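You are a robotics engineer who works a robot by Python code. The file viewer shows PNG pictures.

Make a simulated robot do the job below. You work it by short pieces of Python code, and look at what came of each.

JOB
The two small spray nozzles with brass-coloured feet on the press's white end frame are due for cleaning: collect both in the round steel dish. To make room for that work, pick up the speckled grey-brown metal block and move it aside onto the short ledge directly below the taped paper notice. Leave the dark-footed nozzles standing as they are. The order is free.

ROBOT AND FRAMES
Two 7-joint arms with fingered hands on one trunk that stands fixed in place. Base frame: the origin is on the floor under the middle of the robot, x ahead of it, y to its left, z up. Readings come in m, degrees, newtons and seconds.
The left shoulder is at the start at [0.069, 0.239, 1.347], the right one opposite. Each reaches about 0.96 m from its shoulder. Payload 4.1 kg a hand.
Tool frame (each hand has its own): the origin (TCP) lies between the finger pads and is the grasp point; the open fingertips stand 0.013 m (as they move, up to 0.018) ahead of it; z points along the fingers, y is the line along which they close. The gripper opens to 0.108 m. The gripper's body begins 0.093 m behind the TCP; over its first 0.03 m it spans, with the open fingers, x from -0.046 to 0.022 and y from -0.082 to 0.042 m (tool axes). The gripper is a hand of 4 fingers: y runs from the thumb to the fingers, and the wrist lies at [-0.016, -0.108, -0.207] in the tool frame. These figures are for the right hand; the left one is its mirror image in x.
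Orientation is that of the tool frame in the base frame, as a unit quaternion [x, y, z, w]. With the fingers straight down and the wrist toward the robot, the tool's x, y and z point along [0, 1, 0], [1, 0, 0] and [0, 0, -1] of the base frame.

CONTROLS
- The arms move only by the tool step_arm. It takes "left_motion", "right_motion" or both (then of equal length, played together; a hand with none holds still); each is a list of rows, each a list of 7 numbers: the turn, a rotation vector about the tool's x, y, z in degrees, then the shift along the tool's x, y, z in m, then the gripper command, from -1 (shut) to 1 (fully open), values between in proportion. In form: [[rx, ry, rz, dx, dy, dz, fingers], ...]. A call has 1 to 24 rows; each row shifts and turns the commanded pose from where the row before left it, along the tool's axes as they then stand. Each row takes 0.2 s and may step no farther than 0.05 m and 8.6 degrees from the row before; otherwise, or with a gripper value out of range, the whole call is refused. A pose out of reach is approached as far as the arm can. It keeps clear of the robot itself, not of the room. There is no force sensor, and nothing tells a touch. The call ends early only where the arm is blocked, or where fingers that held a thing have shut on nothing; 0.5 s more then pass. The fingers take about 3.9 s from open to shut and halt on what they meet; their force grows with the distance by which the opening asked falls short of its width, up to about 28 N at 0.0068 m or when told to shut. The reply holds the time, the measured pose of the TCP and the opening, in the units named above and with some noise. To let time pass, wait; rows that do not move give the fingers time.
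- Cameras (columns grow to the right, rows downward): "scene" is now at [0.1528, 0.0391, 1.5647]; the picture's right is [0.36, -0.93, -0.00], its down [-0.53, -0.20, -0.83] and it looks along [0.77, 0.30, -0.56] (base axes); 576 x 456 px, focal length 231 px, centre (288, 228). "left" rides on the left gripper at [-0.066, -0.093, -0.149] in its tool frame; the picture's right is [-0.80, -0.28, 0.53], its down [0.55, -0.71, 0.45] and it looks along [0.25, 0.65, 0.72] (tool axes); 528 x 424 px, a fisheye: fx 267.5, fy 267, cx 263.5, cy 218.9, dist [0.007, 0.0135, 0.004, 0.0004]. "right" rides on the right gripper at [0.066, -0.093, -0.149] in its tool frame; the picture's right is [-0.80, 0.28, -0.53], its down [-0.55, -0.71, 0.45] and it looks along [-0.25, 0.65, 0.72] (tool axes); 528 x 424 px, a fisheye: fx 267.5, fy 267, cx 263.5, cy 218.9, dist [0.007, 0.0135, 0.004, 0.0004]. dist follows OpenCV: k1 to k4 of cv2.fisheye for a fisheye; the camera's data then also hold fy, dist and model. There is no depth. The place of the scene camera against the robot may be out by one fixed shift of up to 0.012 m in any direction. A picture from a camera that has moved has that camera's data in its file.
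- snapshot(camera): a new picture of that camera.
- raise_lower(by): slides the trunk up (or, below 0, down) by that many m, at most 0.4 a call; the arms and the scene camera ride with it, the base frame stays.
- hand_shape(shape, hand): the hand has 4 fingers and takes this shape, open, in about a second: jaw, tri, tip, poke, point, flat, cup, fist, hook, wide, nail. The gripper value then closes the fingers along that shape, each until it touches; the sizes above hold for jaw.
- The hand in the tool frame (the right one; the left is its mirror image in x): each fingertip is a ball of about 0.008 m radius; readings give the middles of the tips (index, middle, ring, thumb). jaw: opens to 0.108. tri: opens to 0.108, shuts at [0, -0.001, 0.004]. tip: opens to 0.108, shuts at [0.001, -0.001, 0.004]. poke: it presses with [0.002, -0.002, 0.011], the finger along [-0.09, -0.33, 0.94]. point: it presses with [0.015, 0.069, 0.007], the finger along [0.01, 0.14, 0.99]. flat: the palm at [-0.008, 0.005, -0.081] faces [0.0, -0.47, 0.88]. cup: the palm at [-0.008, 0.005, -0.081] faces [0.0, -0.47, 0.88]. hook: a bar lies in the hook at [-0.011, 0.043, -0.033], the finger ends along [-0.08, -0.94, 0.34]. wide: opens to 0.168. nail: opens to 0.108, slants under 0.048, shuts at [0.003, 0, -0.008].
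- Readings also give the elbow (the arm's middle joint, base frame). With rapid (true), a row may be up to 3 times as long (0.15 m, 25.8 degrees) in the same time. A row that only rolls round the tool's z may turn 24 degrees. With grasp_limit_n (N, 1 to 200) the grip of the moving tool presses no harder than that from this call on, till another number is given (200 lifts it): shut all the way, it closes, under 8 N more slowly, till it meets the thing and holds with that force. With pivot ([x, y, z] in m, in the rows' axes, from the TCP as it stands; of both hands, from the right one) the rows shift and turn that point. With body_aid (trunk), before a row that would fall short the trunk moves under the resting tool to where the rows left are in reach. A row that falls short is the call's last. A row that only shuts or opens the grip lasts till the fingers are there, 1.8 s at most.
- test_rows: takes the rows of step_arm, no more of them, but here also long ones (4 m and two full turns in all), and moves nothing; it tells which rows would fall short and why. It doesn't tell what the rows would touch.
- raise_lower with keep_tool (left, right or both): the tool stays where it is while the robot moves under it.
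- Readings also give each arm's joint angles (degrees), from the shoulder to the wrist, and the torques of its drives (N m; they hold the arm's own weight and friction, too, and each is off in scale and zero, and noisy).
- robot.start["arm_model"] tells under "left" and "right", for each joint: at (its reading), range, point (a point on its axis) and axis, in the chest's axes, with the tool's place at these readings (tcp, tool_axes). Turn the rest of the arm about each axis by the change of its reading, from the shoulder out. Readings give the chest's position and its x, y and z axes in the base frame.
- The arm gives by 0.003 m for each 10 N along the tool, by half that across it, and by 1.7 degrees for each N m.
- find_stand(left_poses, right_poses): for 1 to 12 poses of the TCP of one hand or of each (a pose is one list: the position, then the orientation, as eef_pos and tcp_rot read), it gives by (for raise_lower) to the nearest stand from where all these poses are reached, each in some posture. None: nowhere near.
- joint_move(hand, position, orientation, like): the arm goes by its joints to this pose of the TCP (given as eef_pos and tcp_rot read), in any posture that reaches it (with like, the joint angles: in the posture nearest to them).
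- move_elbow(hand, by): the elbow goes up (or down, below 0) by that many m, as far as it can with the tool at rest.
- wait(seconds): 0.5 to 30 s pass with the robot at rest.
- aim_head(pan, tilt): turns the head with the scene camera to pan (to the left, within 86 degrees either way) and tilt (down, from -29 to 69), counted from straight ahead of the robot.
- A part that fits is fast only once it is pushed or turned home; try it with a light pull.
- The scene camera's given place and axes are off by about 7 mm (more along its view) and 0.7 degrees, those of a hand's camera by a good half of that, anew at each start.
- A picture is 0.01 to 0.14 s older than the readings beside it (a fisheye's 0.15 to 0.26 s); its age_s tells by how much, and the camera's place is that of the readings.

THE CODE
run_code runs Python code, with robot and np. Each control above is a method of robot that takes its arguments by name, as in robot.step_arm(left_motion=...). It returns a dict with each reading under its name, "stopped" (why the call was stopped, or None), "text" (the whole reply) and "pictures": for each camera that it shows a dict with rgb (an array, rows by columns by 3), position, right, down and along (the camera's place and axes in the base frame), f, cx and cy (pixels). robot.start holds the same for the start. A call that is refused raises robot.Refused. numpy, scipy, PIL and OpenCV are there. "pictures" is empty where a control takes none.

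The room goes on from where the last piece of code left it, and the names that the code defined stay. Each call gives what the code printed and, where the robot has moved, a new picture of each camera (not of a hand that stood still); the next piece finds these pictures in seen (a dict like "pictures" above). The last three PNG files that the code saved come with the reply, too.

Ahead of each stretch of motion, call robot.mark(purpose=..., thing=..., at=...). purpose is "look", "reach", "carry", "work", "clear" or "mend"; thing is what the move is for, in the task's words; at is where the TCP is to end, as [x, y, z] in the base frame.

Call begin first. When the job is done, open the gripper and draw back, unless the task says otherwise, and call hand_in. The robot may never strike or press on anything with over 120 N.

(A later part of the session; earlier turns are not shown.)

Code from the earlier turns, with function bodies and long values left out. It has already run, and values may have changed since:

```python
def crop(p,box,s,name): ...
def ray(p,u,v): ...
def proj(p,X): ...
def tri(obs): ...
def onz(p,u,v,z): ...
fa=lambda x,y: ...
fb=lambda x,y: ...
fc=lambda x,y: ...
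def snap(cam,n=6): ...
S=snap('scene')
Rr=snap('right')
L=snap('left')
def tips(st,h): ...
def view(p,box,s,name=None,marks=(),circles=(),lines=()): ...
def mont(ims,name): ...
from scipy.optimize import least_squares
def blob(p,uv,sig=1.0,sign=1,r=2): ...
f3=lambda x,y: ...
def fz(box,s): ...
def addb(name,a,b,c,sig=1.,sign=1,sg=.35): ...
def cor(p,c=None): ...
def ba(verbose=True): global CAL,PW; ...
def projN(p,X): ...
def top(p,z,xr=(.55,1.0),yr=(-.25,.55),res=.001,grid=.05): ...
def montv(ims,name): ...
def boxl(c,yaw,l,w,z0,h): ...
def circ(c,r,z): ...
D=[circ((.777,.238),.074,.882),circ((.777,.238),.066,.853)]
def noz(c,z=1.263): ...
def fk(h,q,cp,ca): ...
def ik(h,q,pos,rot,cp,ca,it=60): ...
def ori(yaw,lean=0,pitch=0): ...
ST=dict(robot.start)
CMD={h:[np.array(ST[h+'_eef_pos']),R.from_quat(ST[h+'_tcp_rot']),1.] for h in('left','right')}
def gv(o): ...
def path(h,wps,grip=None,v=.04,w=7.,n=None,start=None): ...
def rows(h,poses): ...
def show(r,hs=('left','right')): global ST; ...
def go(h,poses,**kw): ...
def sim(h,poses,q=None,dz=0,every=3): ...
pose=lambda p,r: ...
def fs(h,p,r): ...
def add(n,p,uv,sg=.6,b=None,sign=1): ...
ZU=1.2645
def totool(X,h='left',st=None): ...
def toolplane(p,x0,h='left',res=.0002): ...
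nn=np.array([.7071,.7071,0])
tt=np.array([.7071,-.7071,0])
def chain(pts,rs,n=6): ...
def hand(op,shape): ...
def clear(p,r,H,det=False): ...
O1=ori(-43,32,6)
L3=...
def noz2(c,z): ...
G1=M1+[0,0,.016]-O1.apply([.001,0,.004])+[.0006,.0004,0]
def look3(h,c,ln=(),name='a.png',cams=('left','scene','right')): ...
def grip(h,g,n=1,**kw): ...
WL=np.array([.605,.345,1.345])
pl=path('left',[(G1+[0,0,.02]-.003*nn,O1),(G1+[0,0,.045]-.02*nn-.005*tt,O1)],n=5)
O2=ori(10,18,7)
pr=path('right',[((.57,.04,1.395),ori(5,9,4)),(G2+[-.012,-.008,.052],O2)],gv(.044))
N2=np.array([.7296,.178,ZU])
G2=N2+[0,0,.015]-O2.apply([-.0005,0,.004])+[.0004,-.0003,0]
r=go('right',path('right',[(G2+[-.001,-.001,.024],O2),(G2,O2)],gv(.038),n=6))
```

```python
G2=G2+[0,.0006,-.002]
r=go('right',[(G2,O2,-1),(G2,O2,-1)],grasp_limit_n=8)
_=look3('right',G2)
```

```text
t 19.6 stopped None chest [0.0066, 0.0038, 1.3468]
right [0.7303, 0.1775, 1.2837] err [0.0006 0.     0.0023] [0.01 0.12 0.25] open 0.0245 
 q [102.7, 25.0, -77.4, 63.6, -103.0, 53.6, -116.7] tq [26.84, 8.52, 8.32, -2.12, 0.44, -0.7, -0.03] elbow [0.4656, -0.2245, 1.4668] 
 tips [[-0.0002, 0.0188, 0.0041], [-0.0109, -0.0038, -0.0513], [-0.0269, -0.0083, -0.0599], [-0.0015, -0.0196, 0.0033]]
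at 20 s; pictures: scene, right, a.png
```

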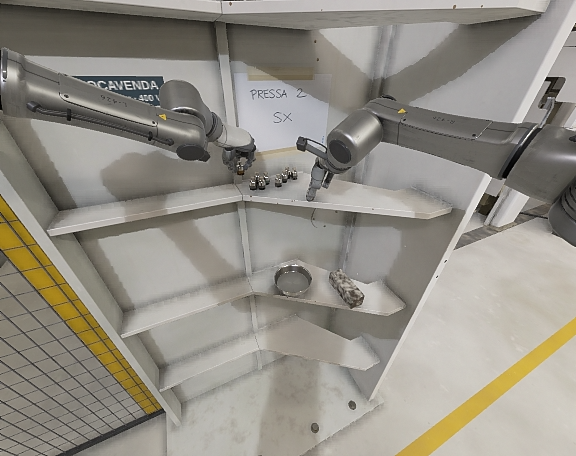

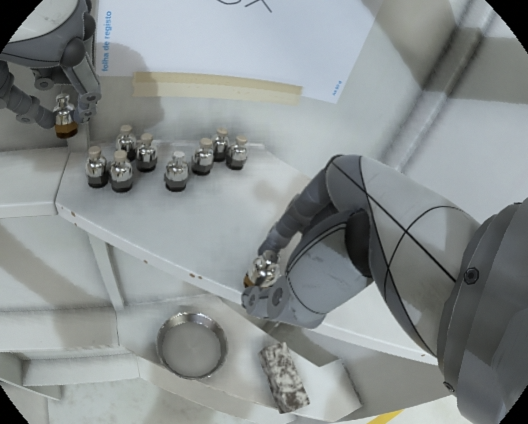

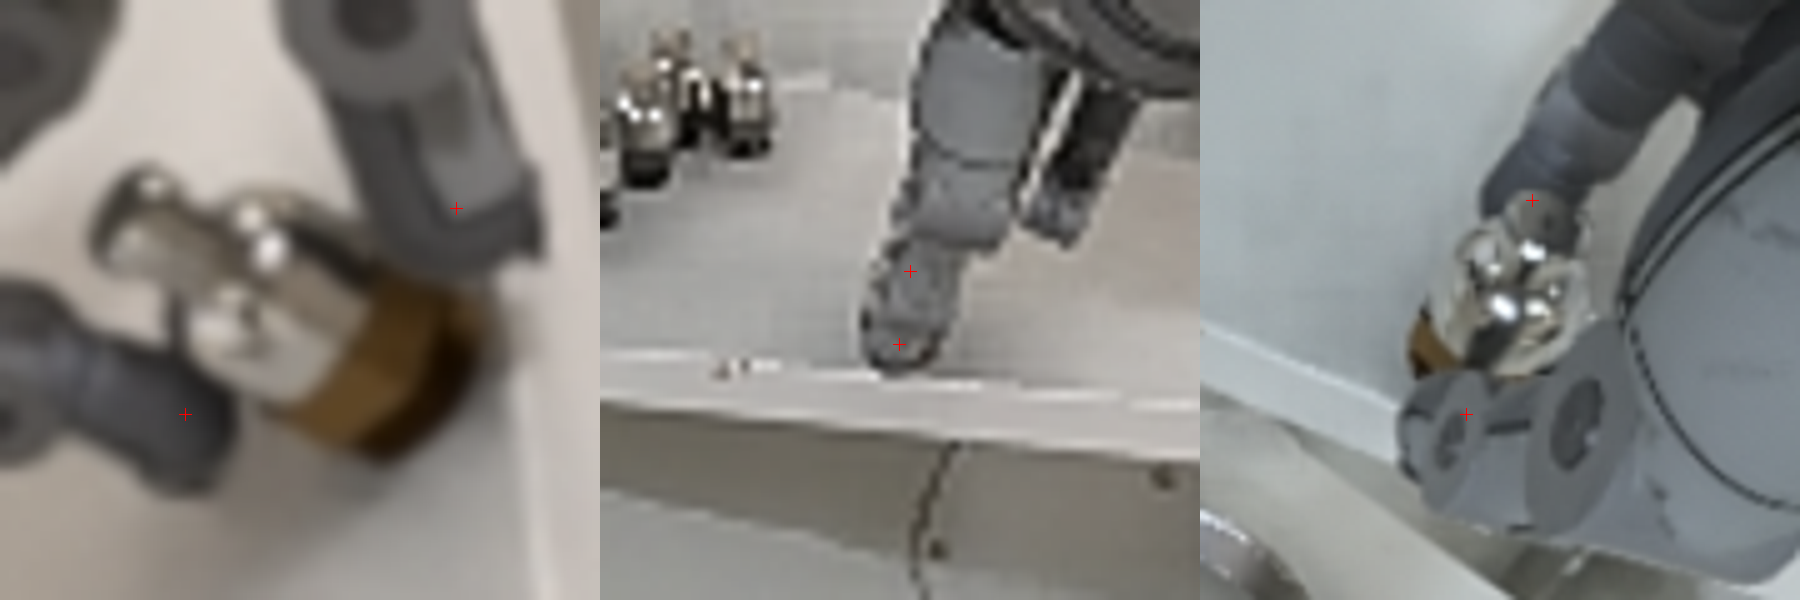

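```python
r=grip('right',-1,2)
GRAB2=dict(ST)
WR=np.array([.63,.12,1.335])
if .016<ST['right_opening']<.023:
    robot.mark(purpose='carry',thing='right spray nozzle with brass-coloured foot',at=[float(x) for x in WR])
    r=go('right',path('right',[(G2+[0,0,.025],O2)],n=3))
_=look3('right',CMD['right'][0])
```

```text
t 20.6 stopped None chest [0.0066, 0.0038, 1.3468]
right [0.7303, 0.1777, 1.2835] err [0.0006 0.0002 0.0021] [ 0.03 -0.03  0.16] open 0.0215 
 q [102.6, 25.0, -77.4, 63.6, -103.0, 53.6, -116.7] tq [27.29, 9.21, 8.39, -2.11, 0.44, -0.73, 0.01] elbow [0.4656, -0.2245, 1.4668] 
 tips [[0.0011, 0.0156, 0.0043], [-0.0088, -0.0021, -0.0585], [-0.0274, -0.0076, -0.066], [0.0001, -0.0168, 0.0033]]
t 21.8 stopped None chest [0.0068, 0.0039, 1.3468]
right [0.7276, 0.1767, 1.3077] err [-0.0021 -0.0008  0.0013] [ 0.03 -0.03  0.16] open 0.0199 
 q [104.2, 25.3, -76.3, 62.4, -101.2, 55.2, -118.5] tq [27.07, 9.84, 8.41, -1.82, 0.45, -0.8, 0.04] elbow [0.4612, -0.2243, 1.4787] 
 tips [[0.0011, 0.0156, 0.0043], [-0.0087, -0.0036, -0.0635], [-0.0268, -0.0047, -0.0712], [0.0001, -0.0168, 0.0033]]
at 22 s; pictures: scene, right, a.png
```

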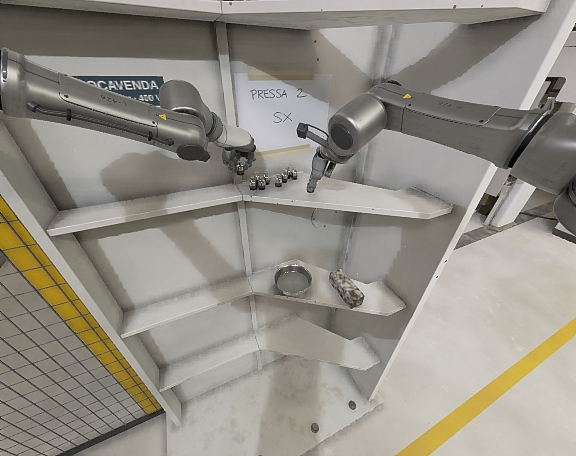

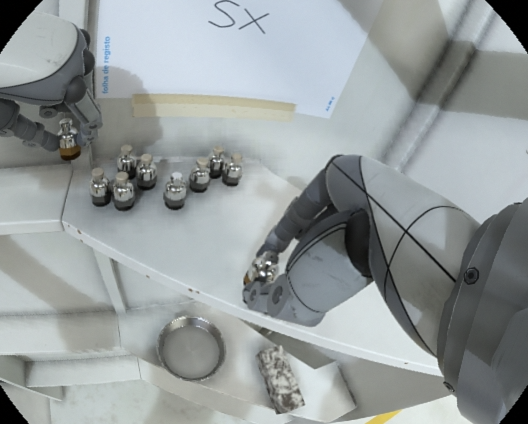

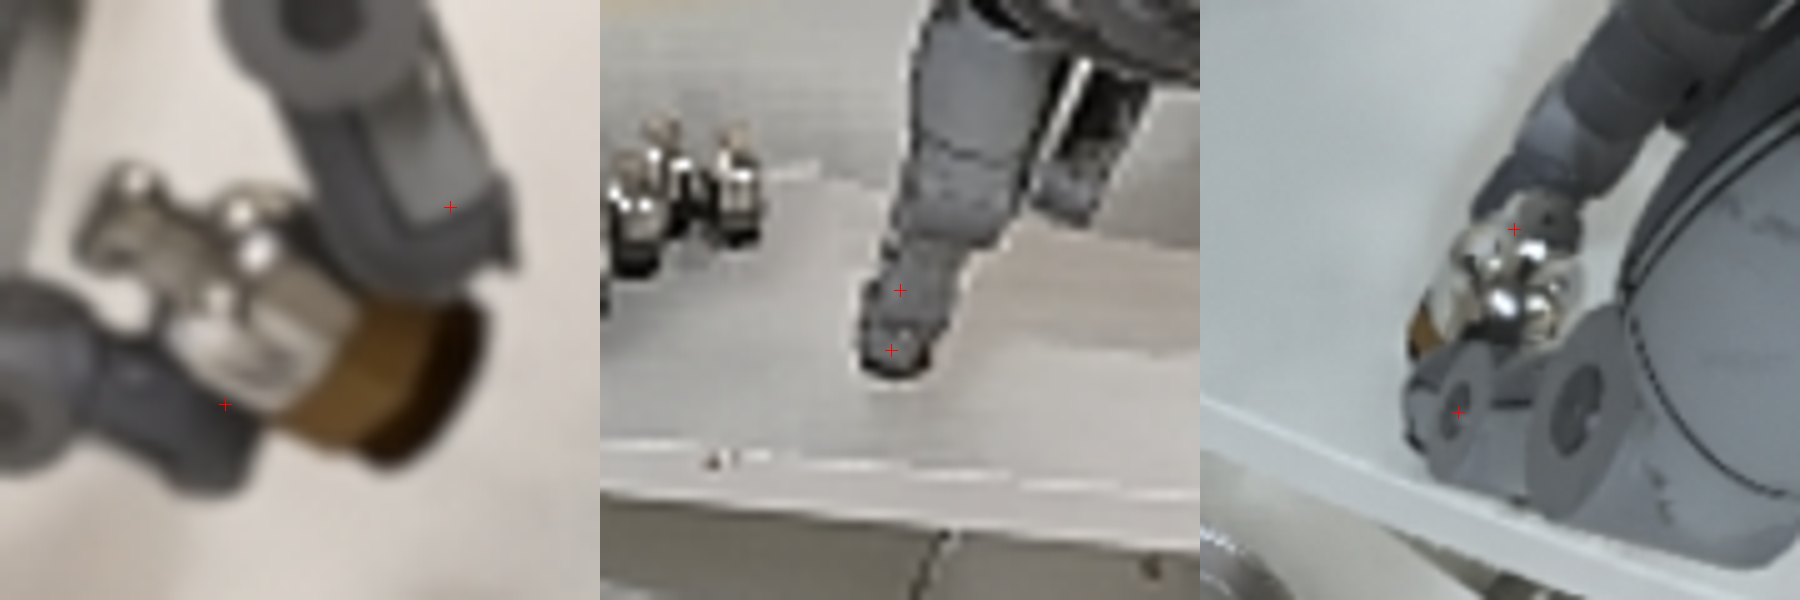

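```python
print('post',onz(cor(S),*f3(540,1275),.03))
def go2(pl,pr,**kw):
    r=robot.step_arm(left_motion=rows('left',pl),right_motion=rows('right',pr),**kw);CMD['left']=list(pl[-1]);CMD['right']=list(pr[-1]);show(r)
    if r['stopped']: print(r['text'])
    return r
def trunk(by):
    z0=ST['chest position'][2];r=robot.raise_lower(by=by)
    for h in CMD: CMD[h][0]=CMD[h][0]+[0,0,by]
    show(r);print('moved',ST['chest position'][2]-z0);return r
WL=np.array([.587,.38,1.328]);WR=np.array([.63,.155,1.325])
robot.mark(purpose='carry',thing='both spray nozzles with brass-coloured feet, to the round steel dish',at=[float(x) for x in WR-[0,0,.385]])
r=go2(path('left',[(WL,O1)],n=7),path('right',[(WR,O2)],n=7))
if not r['stopped'] and min(ST['left_opening'],ST['right_opening'])>.015:
    r=trunk(-.385)
```

```text
post [0.35846848 0.69647979 0.03      ]
t 23.7 stopped None chest [0.0042, 0.0019, 1.3485]
left [0.585, 0.3784, 1.3288] err [-0.002  -0.0016  0.0008] [-0.12  0.02  0.1 ] open 0.019 
 q [-32.9, 118.4, 39.1, 129.5, 67.3, -38.0, 19.0] tq [11.06, 9.71, 8.51, -5.41, -0.93, 0.61, 0.04] elbow [0.1272, 0.5746, 1.5246] 
 tips [[0.0, 0.0162, 0.0043], [0.0089, -0.0027, -0.0631], [0.0266, -0.0053, -0.0703], [0.0, -0.0173, 0.003]]
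right [0.6293, 0.155, 1.3269] err [-0.0007  0.      0.0019] [-0.04  0.04  0.08] open 0.0187 
 q [108.3, 34.5, -76.7, 86.3, -104.9, 60.8, -100.8] tq [24.07, 7.83, 8.98, -3.43, 0.18, -0.48, -0.03] elbow [0.4423, -0.2756, 1.5178] 
 tips [[0.0011, 0.0156, 0.0043], [-0.0087, -0.0036, -0.0635], [-0.0268, -0.0047, -0.0712], [-0.0004, -0.0153, 0.0035]]
t 29.1 stopped None chest [0.0045, 0.0019, 0.9628]
left [0.586, 0.3802, 0.9445] err [-0.001   0.0002  0.0015] [-0.12  0.02  0.1 ] open 0.019 
 q [-33.4, 118.4, 39.9, 129.2, 67.9, -38.2, 18.5] tq [10.22, 9.86, 8.23, -5.02, -1.06, 0.74, 0.12] elbow [0.1314, 0.5737, 1.1383] 
 tips [[0.0, 0.0162, 0.0043], [0.0089, -0.0027, -0.0631], [0.0266, -0.0053, -0.0703], [0.0, -0.0173, 0.003]]
right [0.6289, 0.154, 0.9433] err [-0.0011 -0.001   0.0033] [0.13 0.07 0.02] open 0.0191 
 q [108.8, 34.5, -77.5, 85.9, -104.3, 60.3, -101.0] tq [24.06, 7.93, 8.86, -3.23, 0.06, -0.61, 0.04] elbow [0.4438, -0.2728, 1.1393] 
 tips [[0.0011, 0.0156, 0.0043], [-0.0087, -0.0036, -0.0635], [-0.0268, -0.0047, -0.0712], [0.0, -0.0167, 0.0027]]
moved -0.38570000000000004
at 29 s; pictures: scene, right, left
```

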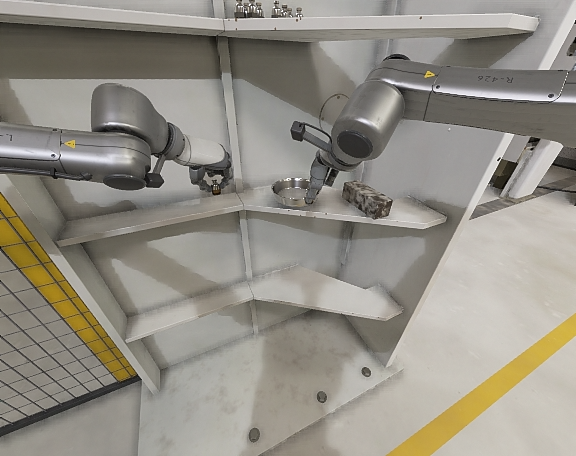

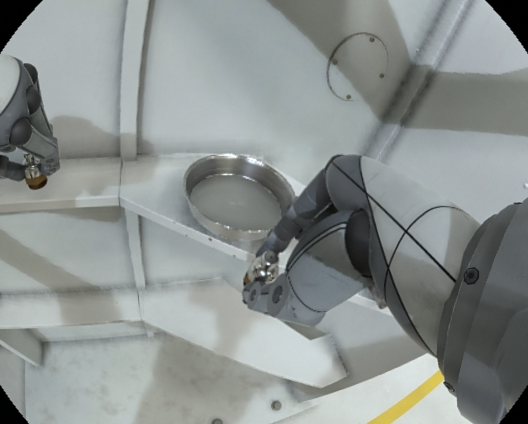

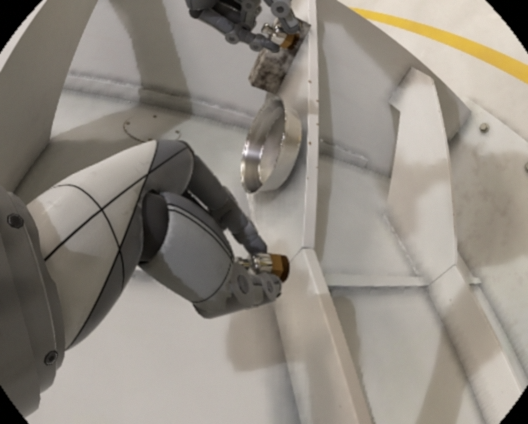

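```python
L5=snap('left');S5=snap('scene');R5=snap('right')
B=boxl((.808,.035),46,.146,.05,.852,.04)
mk=[PW[k] for k in PW if k.startswith('low')]
view(cor(S5),(225,160,455,240),7,'a.png',mk,lines=B+D)
view(cor(R5),(100,135,320,275),6,'b.png',mk,lines=D)
view(cor(L5),(220,0,340,270),5,'c.png',mk,lines=B+D)
```

```text
at 29 s; pictures: a.png, b.png, c.png
```

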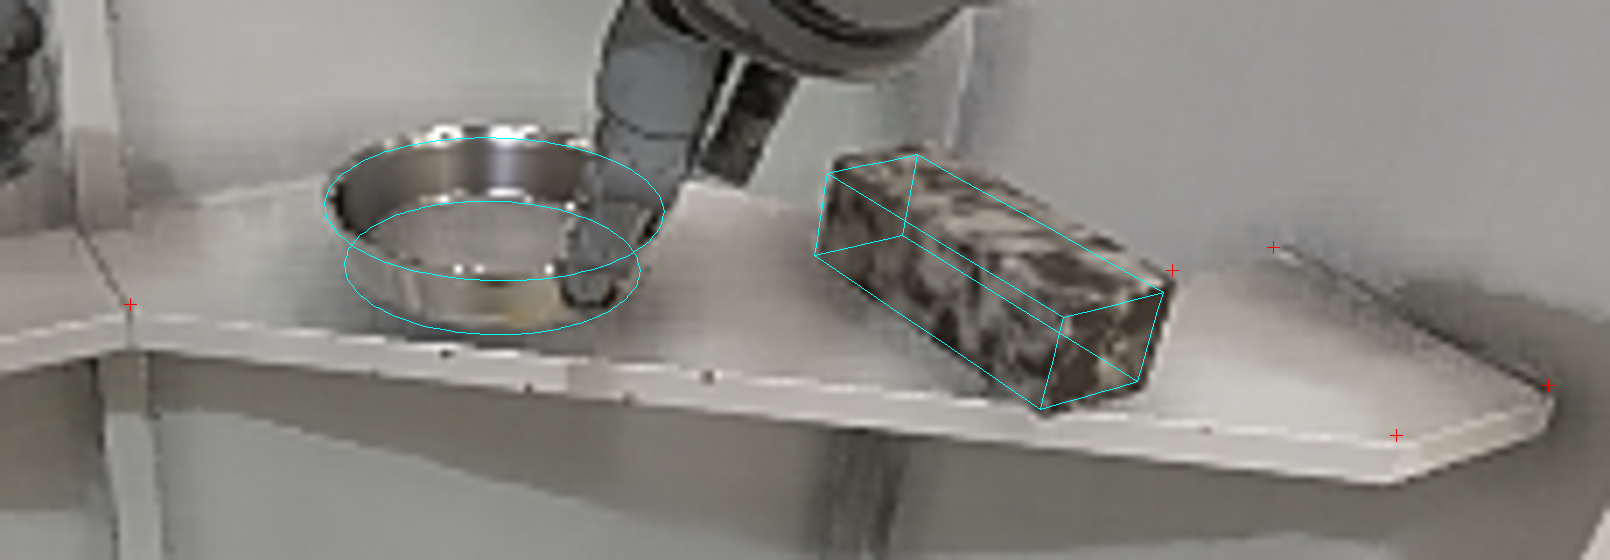

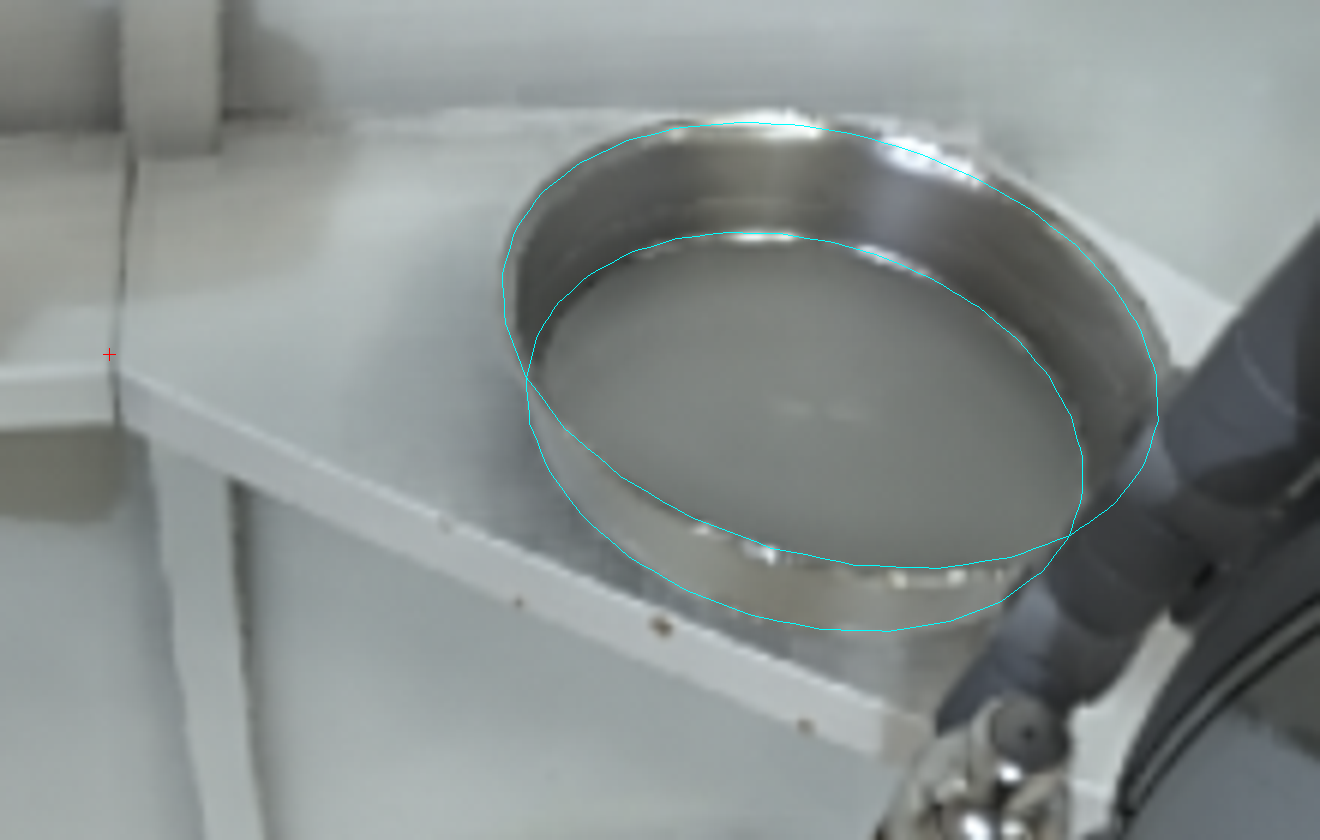

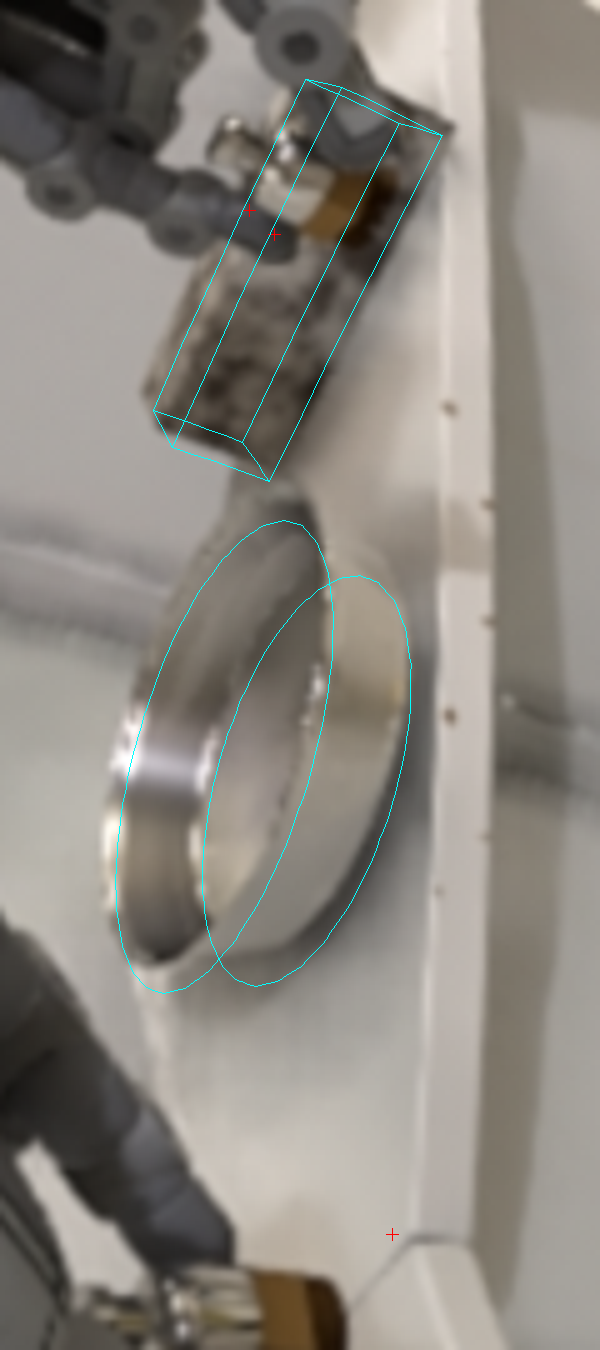

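```python
gS=fz((225,160),7);gR=fz((100,135),6);gL=fz((220,0),5)
def t3(a,b,c,extra=()):
    return tri([(cor(p),f(*q)) for p,f,q in((S5,gS,a),(R5,gR,b),(L5,gL,c)) if q]+list(extra))
print('joint',t3((129,316),(113,369),(415,1242)))
print('spot',t3((446,353),(661,626),(450,716)),t3((528,388),(805,726),(488,622)),t3((375,373),(518,603),(484,838)),t3((708,376),None,(450,408)))
# dish
def fitd(E,x0):
    def res(x):
        o=[]
        for p,uv,k in E:
            z,r_=(x[2],x[3]) if k==0 else (x[4],x[5])
            t=np.linspace(0,2*np.pi,1500);u,v=projN(p,np.c_[x[0]+r_*np.cos(t),x[1]+r_*np.sin(t),t*0+z]);o.append(np.hypot(u-uv[0],v-uv[1]).min())
        return o
    s=least_squares(res,x0,x_scale=.003,diff_step=1e-3);print(s.x.round(4),s.fun.round(1));return s.x
cS,cR,cL=cor(S5),cor(R5),cor(L5)
E=[(cR,gR(*q),0) for q in[(785,122),(920,153),(680,130),(509,290),(765,551),(900,579),(955,576),(1155,370)]]+[(cR,gR(*q),1) for q in[(760,237),(880,255),(640,255),(538,360),(1078,470)]]
E+=[(cL,gL(*q),0) for q in[(128,735),(110,850),(318,685),(155,972),(282,492)]]+[(cL,gL(*q),1) for q in[(207,760),(195,850)]]
E+=[(cS,gS(*q),0) for q in[(500,131),(445,133),(460,269),(548,269),(329,200)]]+[(cS,gS(*q),1) for q in[(505,194),(440,199),(570,206)]]
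DX=fitd(E,[.78,.236,.883,.074,.853,.064])
D=[circ(DX,DX[3],DX[2]),circ(DX,DX[5],DX[4])]
# block corners
fA=fz((320,260),10);fB=fz((135,195),10);fC=fz((410,165),10)
print('near-left bottom',t3((1045,416),None,(453,128),[(cor(S),fA(307,487)),(cor(L),fC(492,408))]))
print('near-right top',t3((1177,280),None,None,[(cor(S),fA(441,358)),(cor(L),fC(512,196))]))
print('far-left top',t3((833,162),None,(143,393),[(cor(S),fA(98,125)),(cor(Rr),fB(120,85))]))
print('far-right top',t3((930,143),None,None,[(cor(S),fA(205,88)),(cor(Rr),fB(270,70)),(cor(L),fC(82,160))]))
print('far-left bottom',t3((820,255),None,(272,470),[(cor(L),fC(68,360))]))
mont([view(cor(S),(268,255,372,315),6,lines=D),view(cor(Rr),(75,170,180,255),6,lines=D),view(cor(L3),(420,60,528,240),5,lines=D)],'a.png')
```

```text
joint (array([0.68413934, 0.36959653, 0.84633082]), [array([0.2, 0. ]), array([-0.3,  0.3]), array([-0.5,  0.3])])
spot (array([0.70500438, 0.23239121, 0.84565148]), [array([0.2, 0.2]), array([-0.5,  0.5]), array([-0.8,  0.2])]) (array([0.71113921, 0.19833974, 0.83315834]), [array([0.1, 0.1]), array([-0.3,  0.6]), array([-0.7,  0.3])]) (array([0.70106579, 0.26353295, 0.83209935]), [array([-0.1, -0. ]), array([0.1, 0.6]), array([-0.4,  0.2])]) (array([0.72207306, 0.12674058, 0.84769723]), [array([-0.1,  0.3]), array([-0.6, -0.1])])
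[0.7682 0.2341 0.8886 0.0723 0.8618 0.0623] [0.6 0.2 0.1 1.3 0.2 0.5 0.2 0.8 0.2 0.5 0.  0.3 0.7 0.1 0.1 0.1 0.6 0.9
 0.1 0.1 0.4 0.4 0.5 0.5 0.2 0.3 0.1 0.1]
near-left bottom (array([ 0.73734041, -0.00201222,  0.85090165]), [array([-0.1, -0.1]), array([-0.9,  0.5]), array([0.3, 0.5]), array([0. , 0.2])])
near-right top (array([ 0.7727024 , -0.03756239,  0.89975059]), [array([-0.1, -0.2]), array([0.5, 0. ]), array([-0.2,  0.4])])
far-left top (array([0.82932287, 0.10081571, 0.90962148]), [array([ 0.7, -2.3]), array([-0.3,  3.4]), array([0.4, 0.7]), array([-0.3,  1.7])])
far-right top (array([0.87939497, 0.06696534, 0.89864983]), [array([-0.2, -0.4]), array([0.2, 0.3]), array([0.2, 0.2]), array([-0.3,  0.2])])
far-left bottom (array([0.84263368, 0.10185304, 0.85190159]), [array([ 0.3, -0. ]), array([-0.7,  1.3]), array([0.7, 0.1])])
at 29 s; pictures: a.png
```

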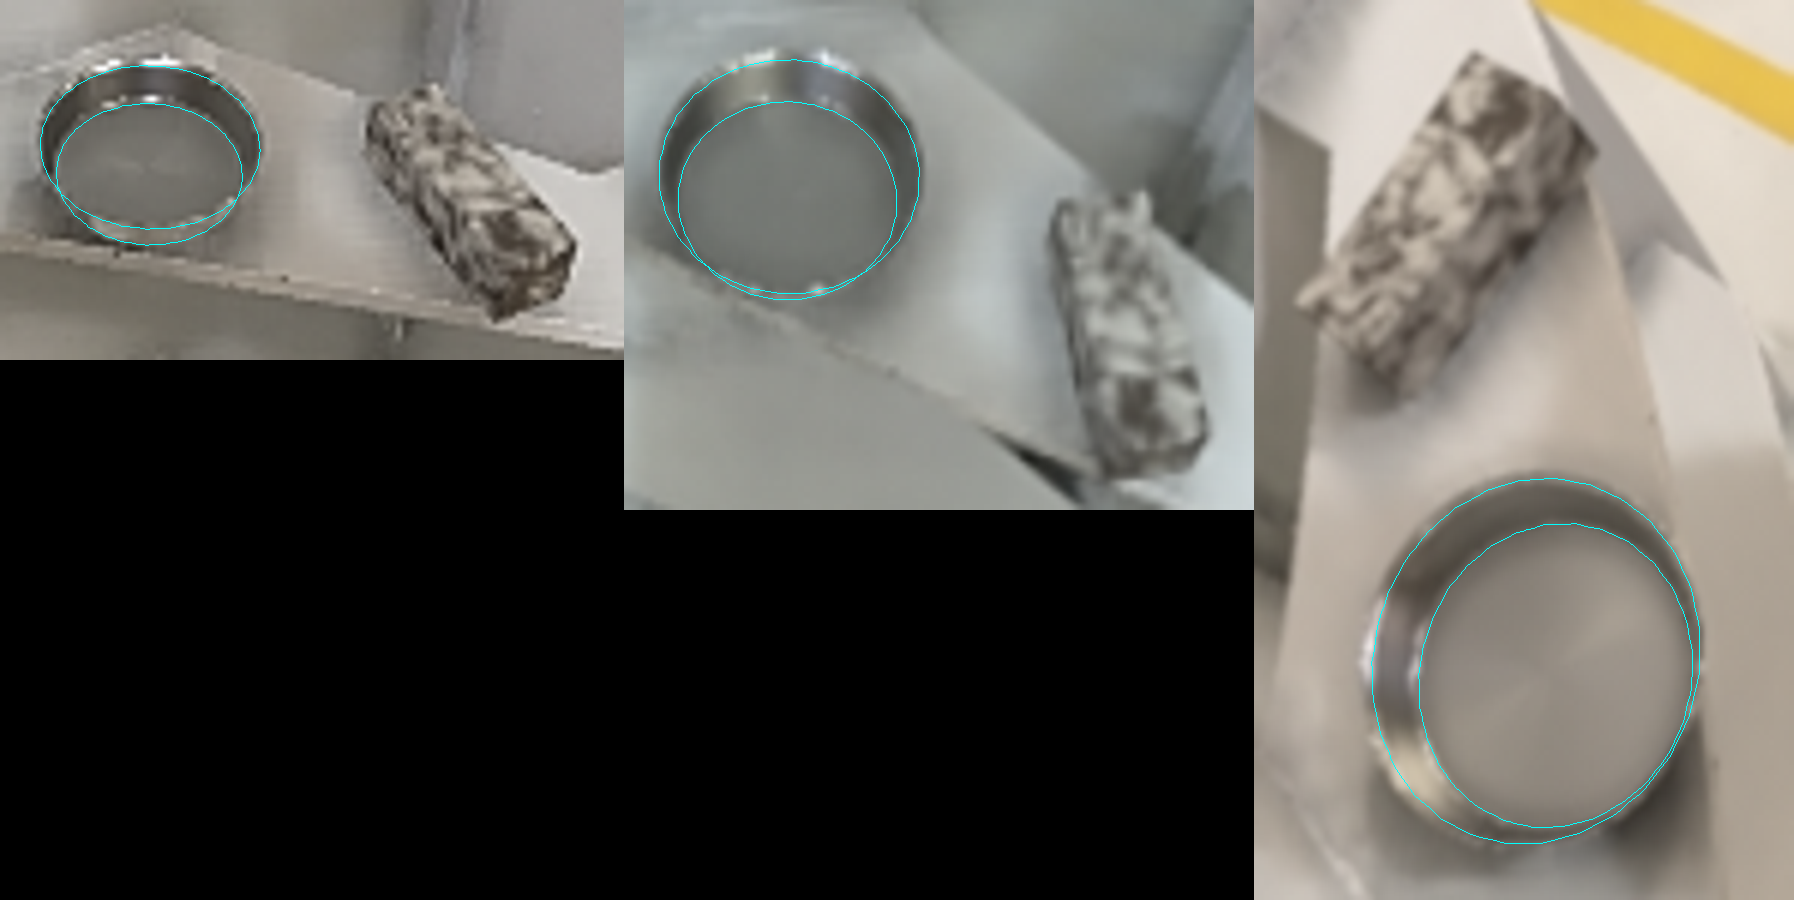

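```python
hL=fz((420,60),5);hR=fz((75,170),6);hS=fz((268,255),6)
E2=E+[(cor(L3),hL(*q),0) for q in[(113,660),(445,665),(295,473),(150,790)]]+[(cor(L3),hL(*q),1) for q in[(159,665),(185,770),(310,522)]]
E2+=[(cor(Rr),hR(*q),0) for q in[(145,52),(208,55),(195,290),(130,289)]]+[(cor(S),hS(*q),0) for q in[(150,63),(112,67),(232,201)]]+[(cor(S),hS(151,99),1)]
def fitd(E,x0):
    def res(x):
        o=[]
        for p,uv,k in E:
            z,r_=(x[2],x[3]) if k==0 else (x[4],x[5])
            f=lambda a,b:np.linalg.norm(onz(p,uv[0]+a,uv[1]+b,z)[:2]-x[:2])-r_
            f0=f(0,0);o.append(f0/np.hypot(f(.1,0)-f0,f(0,.1)-f0)*.1)
        return o
    s=least_squares(res,x0,x_scale=.003,loss='soft_l1');print(s.x.round(4),s.fun.round(1));return s.x
DX=fitd(E2,DX)
print(tri([(cR,gR(820,410)),(cor(L3),hL(296,675))]))
view(cor(L5),(230,85,325,205),9,'a.png')
```

```text
[0.7697 0.234  0.8882 0.073  0.861  0.0629] [ 0.1 -0.3 -0.4 -1.1 -0.1  0.5  0.1 -1.7 -0.4  0.2 -0.1  0.5 -1.3 -0.3
 -0.2  0.1  0.   0.8  0.   0.1  0.3  0.3 -0.5 -0.6 -0.2  0.3  0.1  0.1
  0.2  0.1  0.8  0.2  0.7 -0.2  0.2  1.1  1.4 -0.2  0.1  0.2  0.2 -0.5
  0.6]
(array([0.76895362, 0.234066  , 0.86042091]), [array([-0.5,  0.1]), array([-0.2, -0.3])])
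at 29 s; pictures: a.png
```

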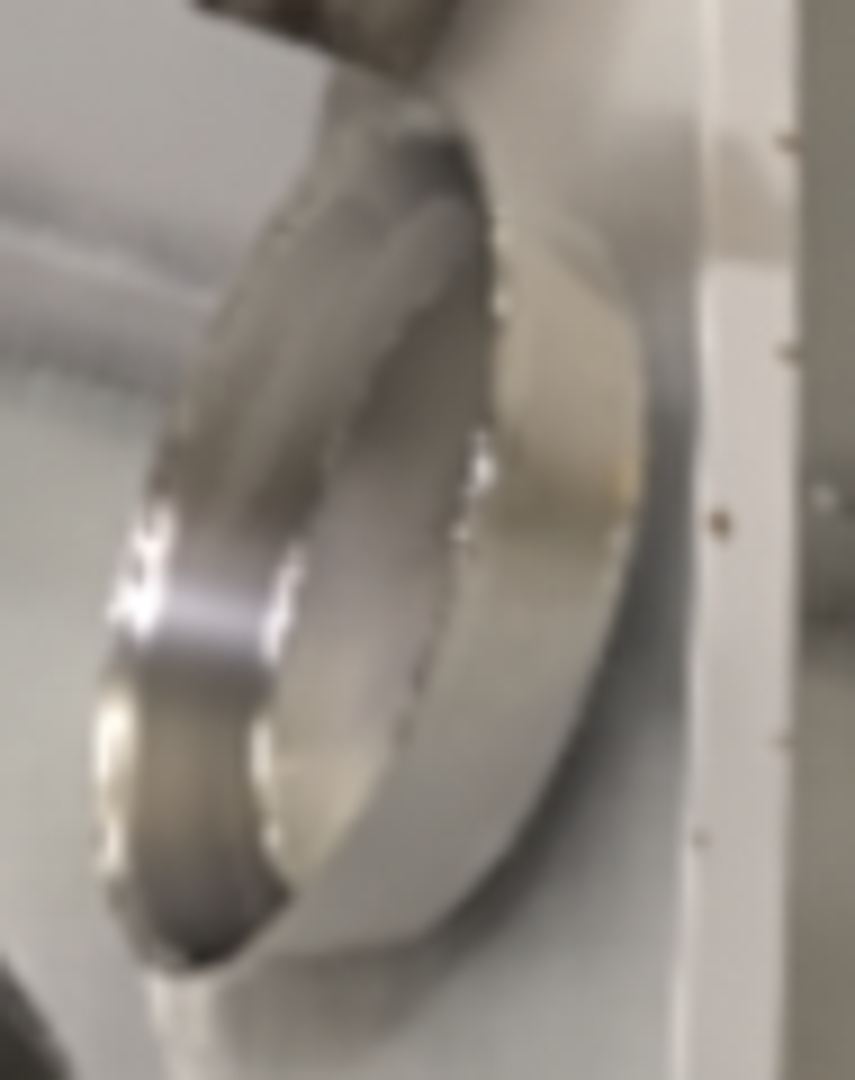

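```python
DC=np.array([.7697,.234,.860])
PR=DC+[-.008,-.027,.019-.002]
robot.mark(purpose='carry',thing='right spray nozzle with brass-coloured foot, into the round steel dish',at=[float(x) for x in PR])
pr=path('right',[(PR+[-.022,-.009,.05],O2),(PR+[0,0,.018],O2)],v=.035)
pr+=[(PR+[0,0,z],O2,-1) for z in(.009,.003,0)]
print(np.array([p[0] for p in pr]).round(3));t_=robot.test_rows(right_motion=rows('right',pr))['text'];print(t_)
if 'every row' in t_:
    r=go('right',pr);L6,S6,R6=look3('right',PR)
```

```text
[[0.641 0.159 0.94 ]
 [0.662 0.167 0.939]
 [0.691 0.179 0.937]
 [0.72  0.19  0.932]
 [0.747 0.201 0.922]
 [0.757 0.205 0.904]
 [0.762 0.207 0.895]
 [0.762 0.207 0.886]
 [0.762 0.207 0.88 ]
 [0.762 0.207 0.877]]
every row is in reach
right fingertips at the last pose, as now bent (base frame): [[0.777, 0.211, 0.877], [0.756, 0.177, 0.935], [0.757, 0.157, 0.937], [0.745, 0.204, 0.874]]
t 31.6 stopped None chest [0.0047, 0.0022, 0.9627]
right [0.7617, 0.2063, 0.8799] err [ 0.     -0.0007  0.0029] [0.12 0.05 0.1 ] open 0.0198 
 q [101.4, 17.3, -77.3, 49.5, -100.5, 50.7, -124.7] tq [27.42, 9.0, 7.27, -1.85, 0.62, -0.58, -0.07] elbow [0.4657, -0.1777, 1.058] 
 tips [[0.0011, 0.0156, 0.0043], [-0.0087, -0.0036, -0.0635], [-0.0268, -0.0047, -0.0712], [0.0, -0.0167, 0.0027]]
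at 32 s; pictures: scene, right, a.png
```

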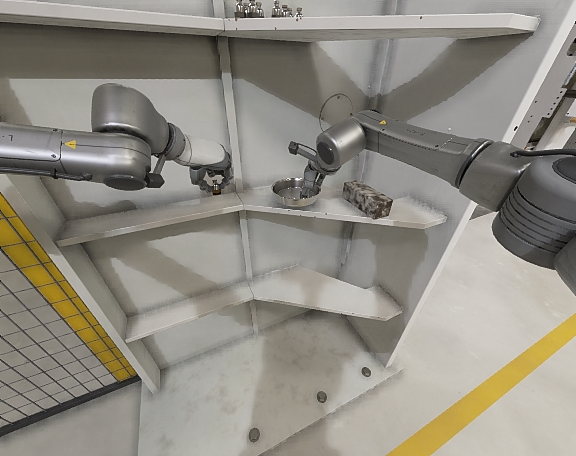

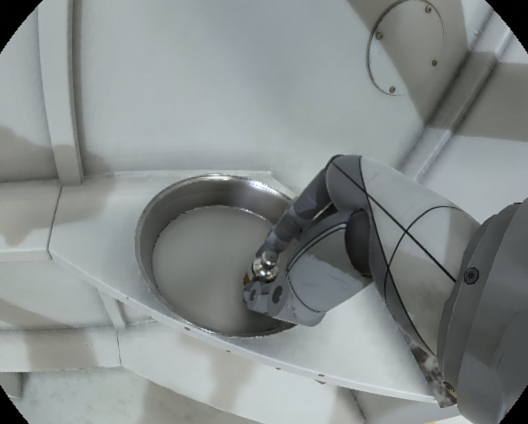

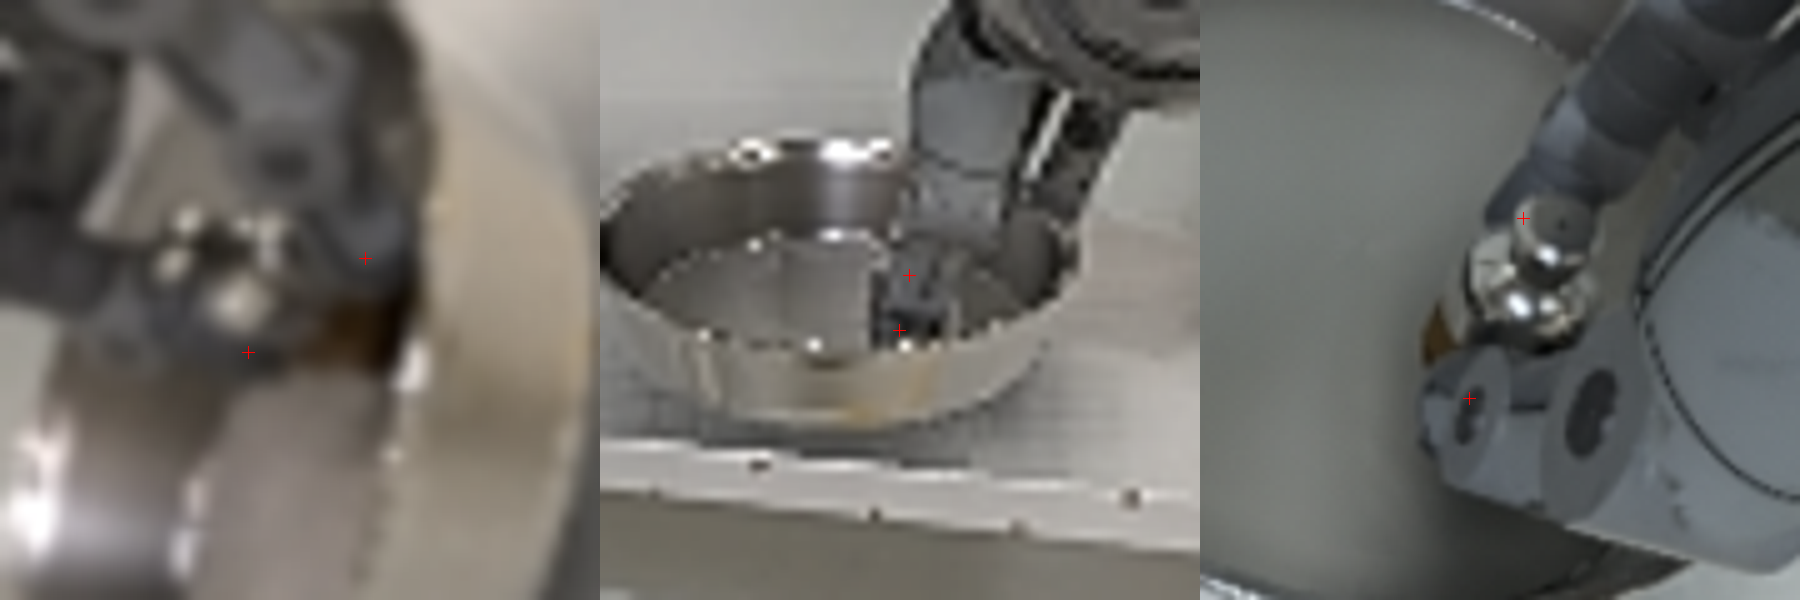

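```python
view(cor(R6),(120,160,320,360),6,'a.png',[[.70500438,.23239121,.84565],[.7111,.1983,.8332],[.72207,.12674,.8477]],lines=[circ(DX,DX[3],DX[2]),circ(DX,DX[5],DX[4])])
f=fz((230,85),9)
for q in[(643,400),(620,590),(545,790),(430,935),(635,320)]:
    print([round(np.linalg.norm(onz(cL,*f(*q),z)[:2]-DX[:2]),4) for z in(.848,.852,.856,.86)])
```

```text
[np.float64(0.051), np.float64(0.0556), np.float64(0.0608), np.float64(0.0666)]
[np.float64(0.0443), np.float64(0.0517), np.float64(0.0591), np.float64(0.0666)]
[np.float64(0.046), np.float64(0.0524), np.float64(0.0591), np.float64(0.0661)]
[np.float64(0.0565), np.float64(0.0581), np.float64(0.0608), np.float64(0.0644)]
[np.float64(0.057), np.float64(0.0594), np.float64(0.0628), np.float64(0.067)]
at 32 s; pictures: a.png
```

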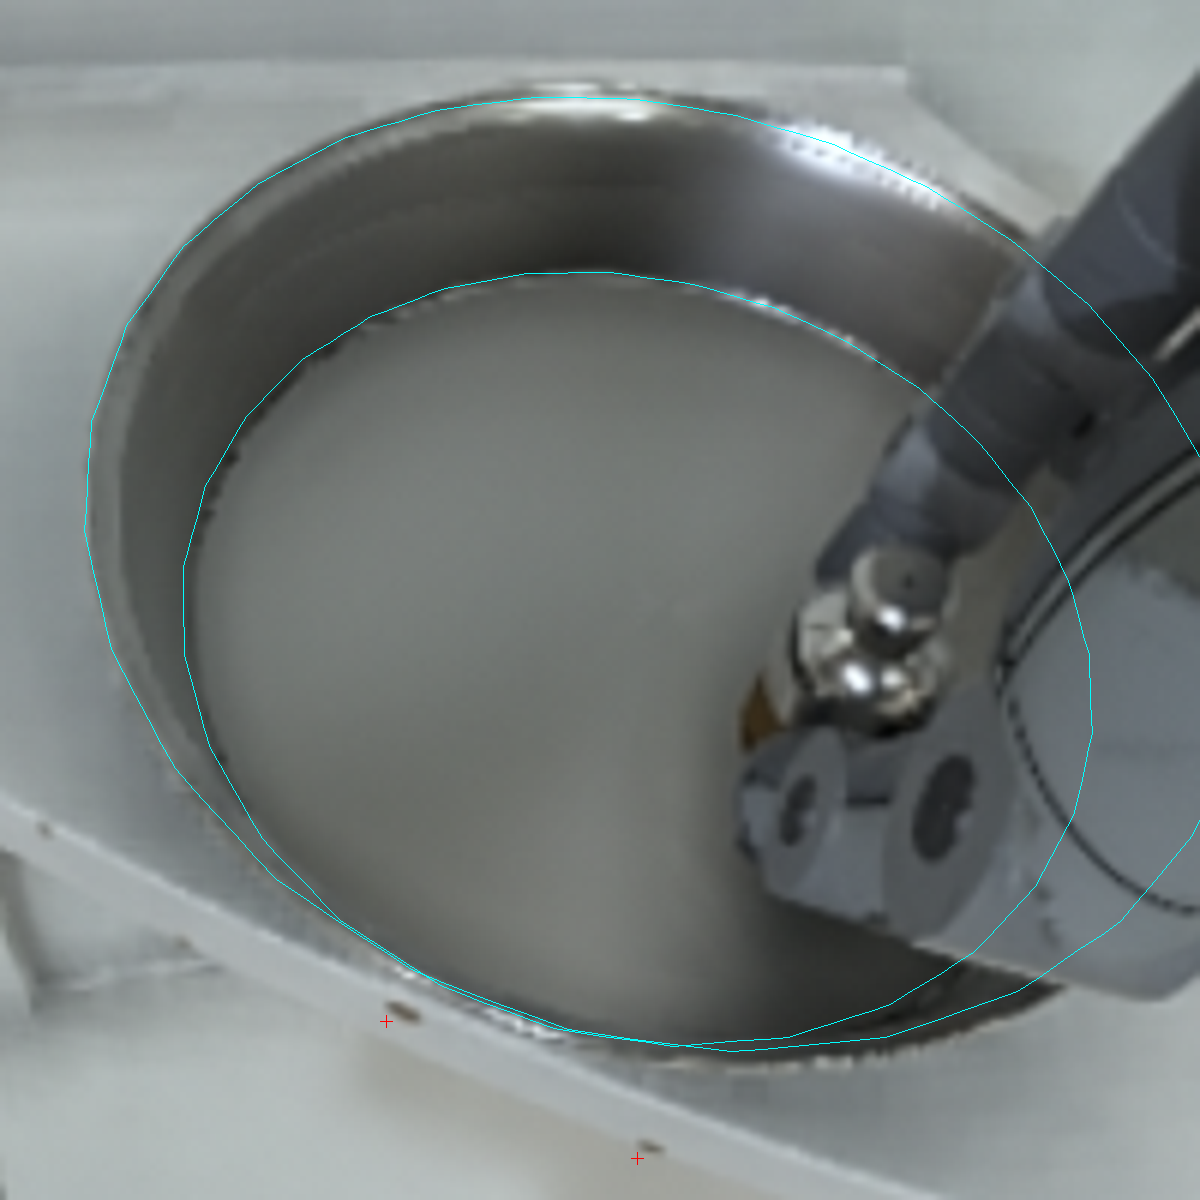

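```python
PR=PR+[0,0,-.0015]
r=go('right',[(PR,O2,-1),(PR,O2,gv(.036))])
_=look3('right',PR)
```

```text
t 33.5 stopped None chest [0.0047, 0.0022, 0.9627]
right [0.7617, 0.2057, 0.8786] err [ 0.     -0.0013  0.0031] [0.12 0.05 0.1 ] open 0.0356 
 q [101.3, 17.3, -77.3, 49.6, -100.6, 50.6, -124.6] tq [27.3, 8.88, 6.87, -1.61, 0.61, -0.51, -0.08] elbow [0.4641, -0.1796, 1.0583] 
 tips [[0.0013, 0.0263, 0.004], [-0.0091, -0.0041, -0.0501], [-0.0271, -0.0086, -0.0589], [-0.0017, -0.0254, 0.0026]]
at 34 s; pictures: scene, right, a.png
```

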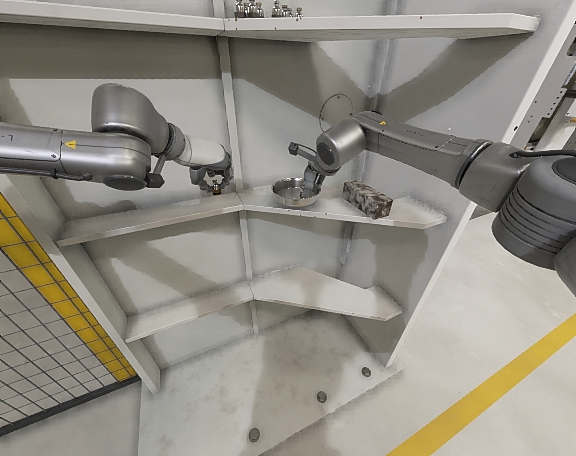

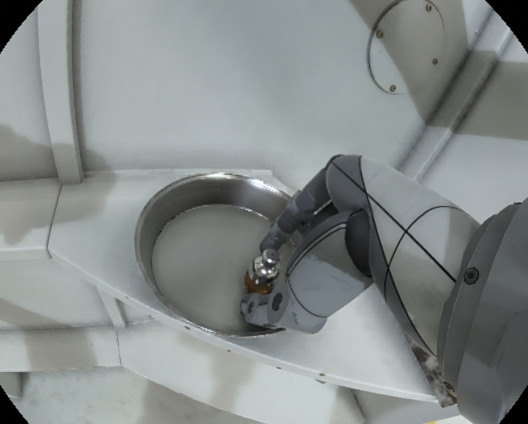

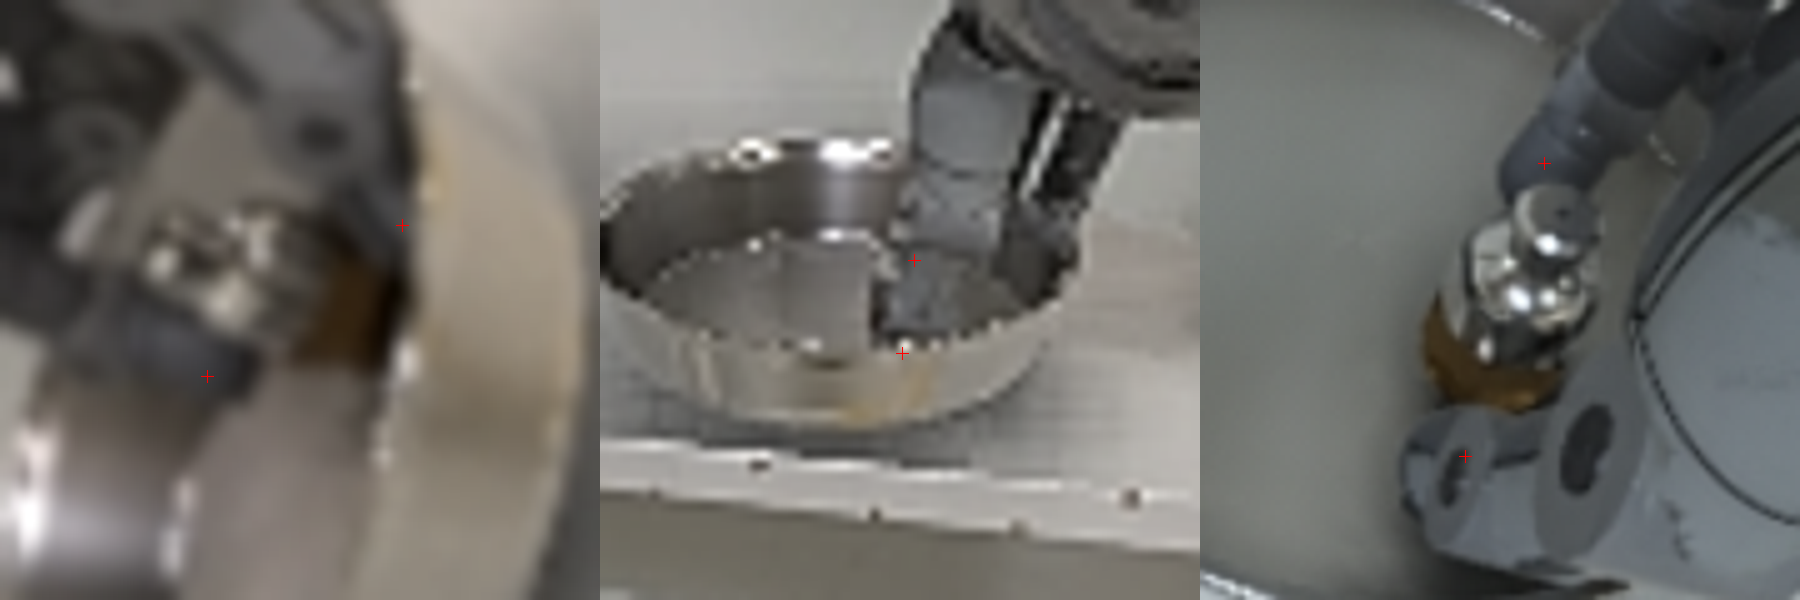

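```python
PARK=np.array([.50,-.17,1.01])
robot.mark(purpose='clear',thing='right spray nozzle, now in the round steel dish',at=[float(x) for x in PARK])
pr=path('right',[(PR+[0,-.003,.028],O2),(PR+[-.012,-.015,.062],O2),(PR+[-.09,-.08,.095],O2),(PARK,ori(10,10,5))],v=.044)
pr=[(p,r_,1. if p[2]>.95 else g) for p,r_,g in pr]
r=go('right',pr)
S7=snap('scene');R7=snap('right');L7=snap('left')
D=[circ(DX,DX[3],DX[2]),circ(DX,DX[5],DX[4])];B=boxl((.808,.032),44.5,.149,.05,.851,.048)
view(cor(S7),(255,160,415,235),8,'a.png',lines=B+D)
view(cor(R7),(40,70,260,230),5,'b.png',lines=B+D)
view(cor(L7),(220,0,340,300),4,'c.png',lines=B+D)
```

```text
t 36.8 stopped None chest [0.0038, 0.0012, 0.9621]
right [0.4988, -0.1728, 1.0112] err [-0.0012 -0.0028  0.0012] [-0.11 -0.01 -0.17] open 0.105 
 q [104.9, 85.5, -68.1, 118.9, -84.0, 69.1, -124.2] tq [15.46, 0.88, 6.93, -4.65, 0.4, -0.51, -0.03] elbow [0.2495, -0.5421, 1.1441] 
 tips [[0.0004, 0.0612, 0.0038], [-0.0091, -0.0041, -0.0501], [-0.0271, -0.0086, -0.0589], [-0.0077, -0.0614, 0.0019]]
at 37 s; pictures: scene, right, a.png, b.png, c.png
```

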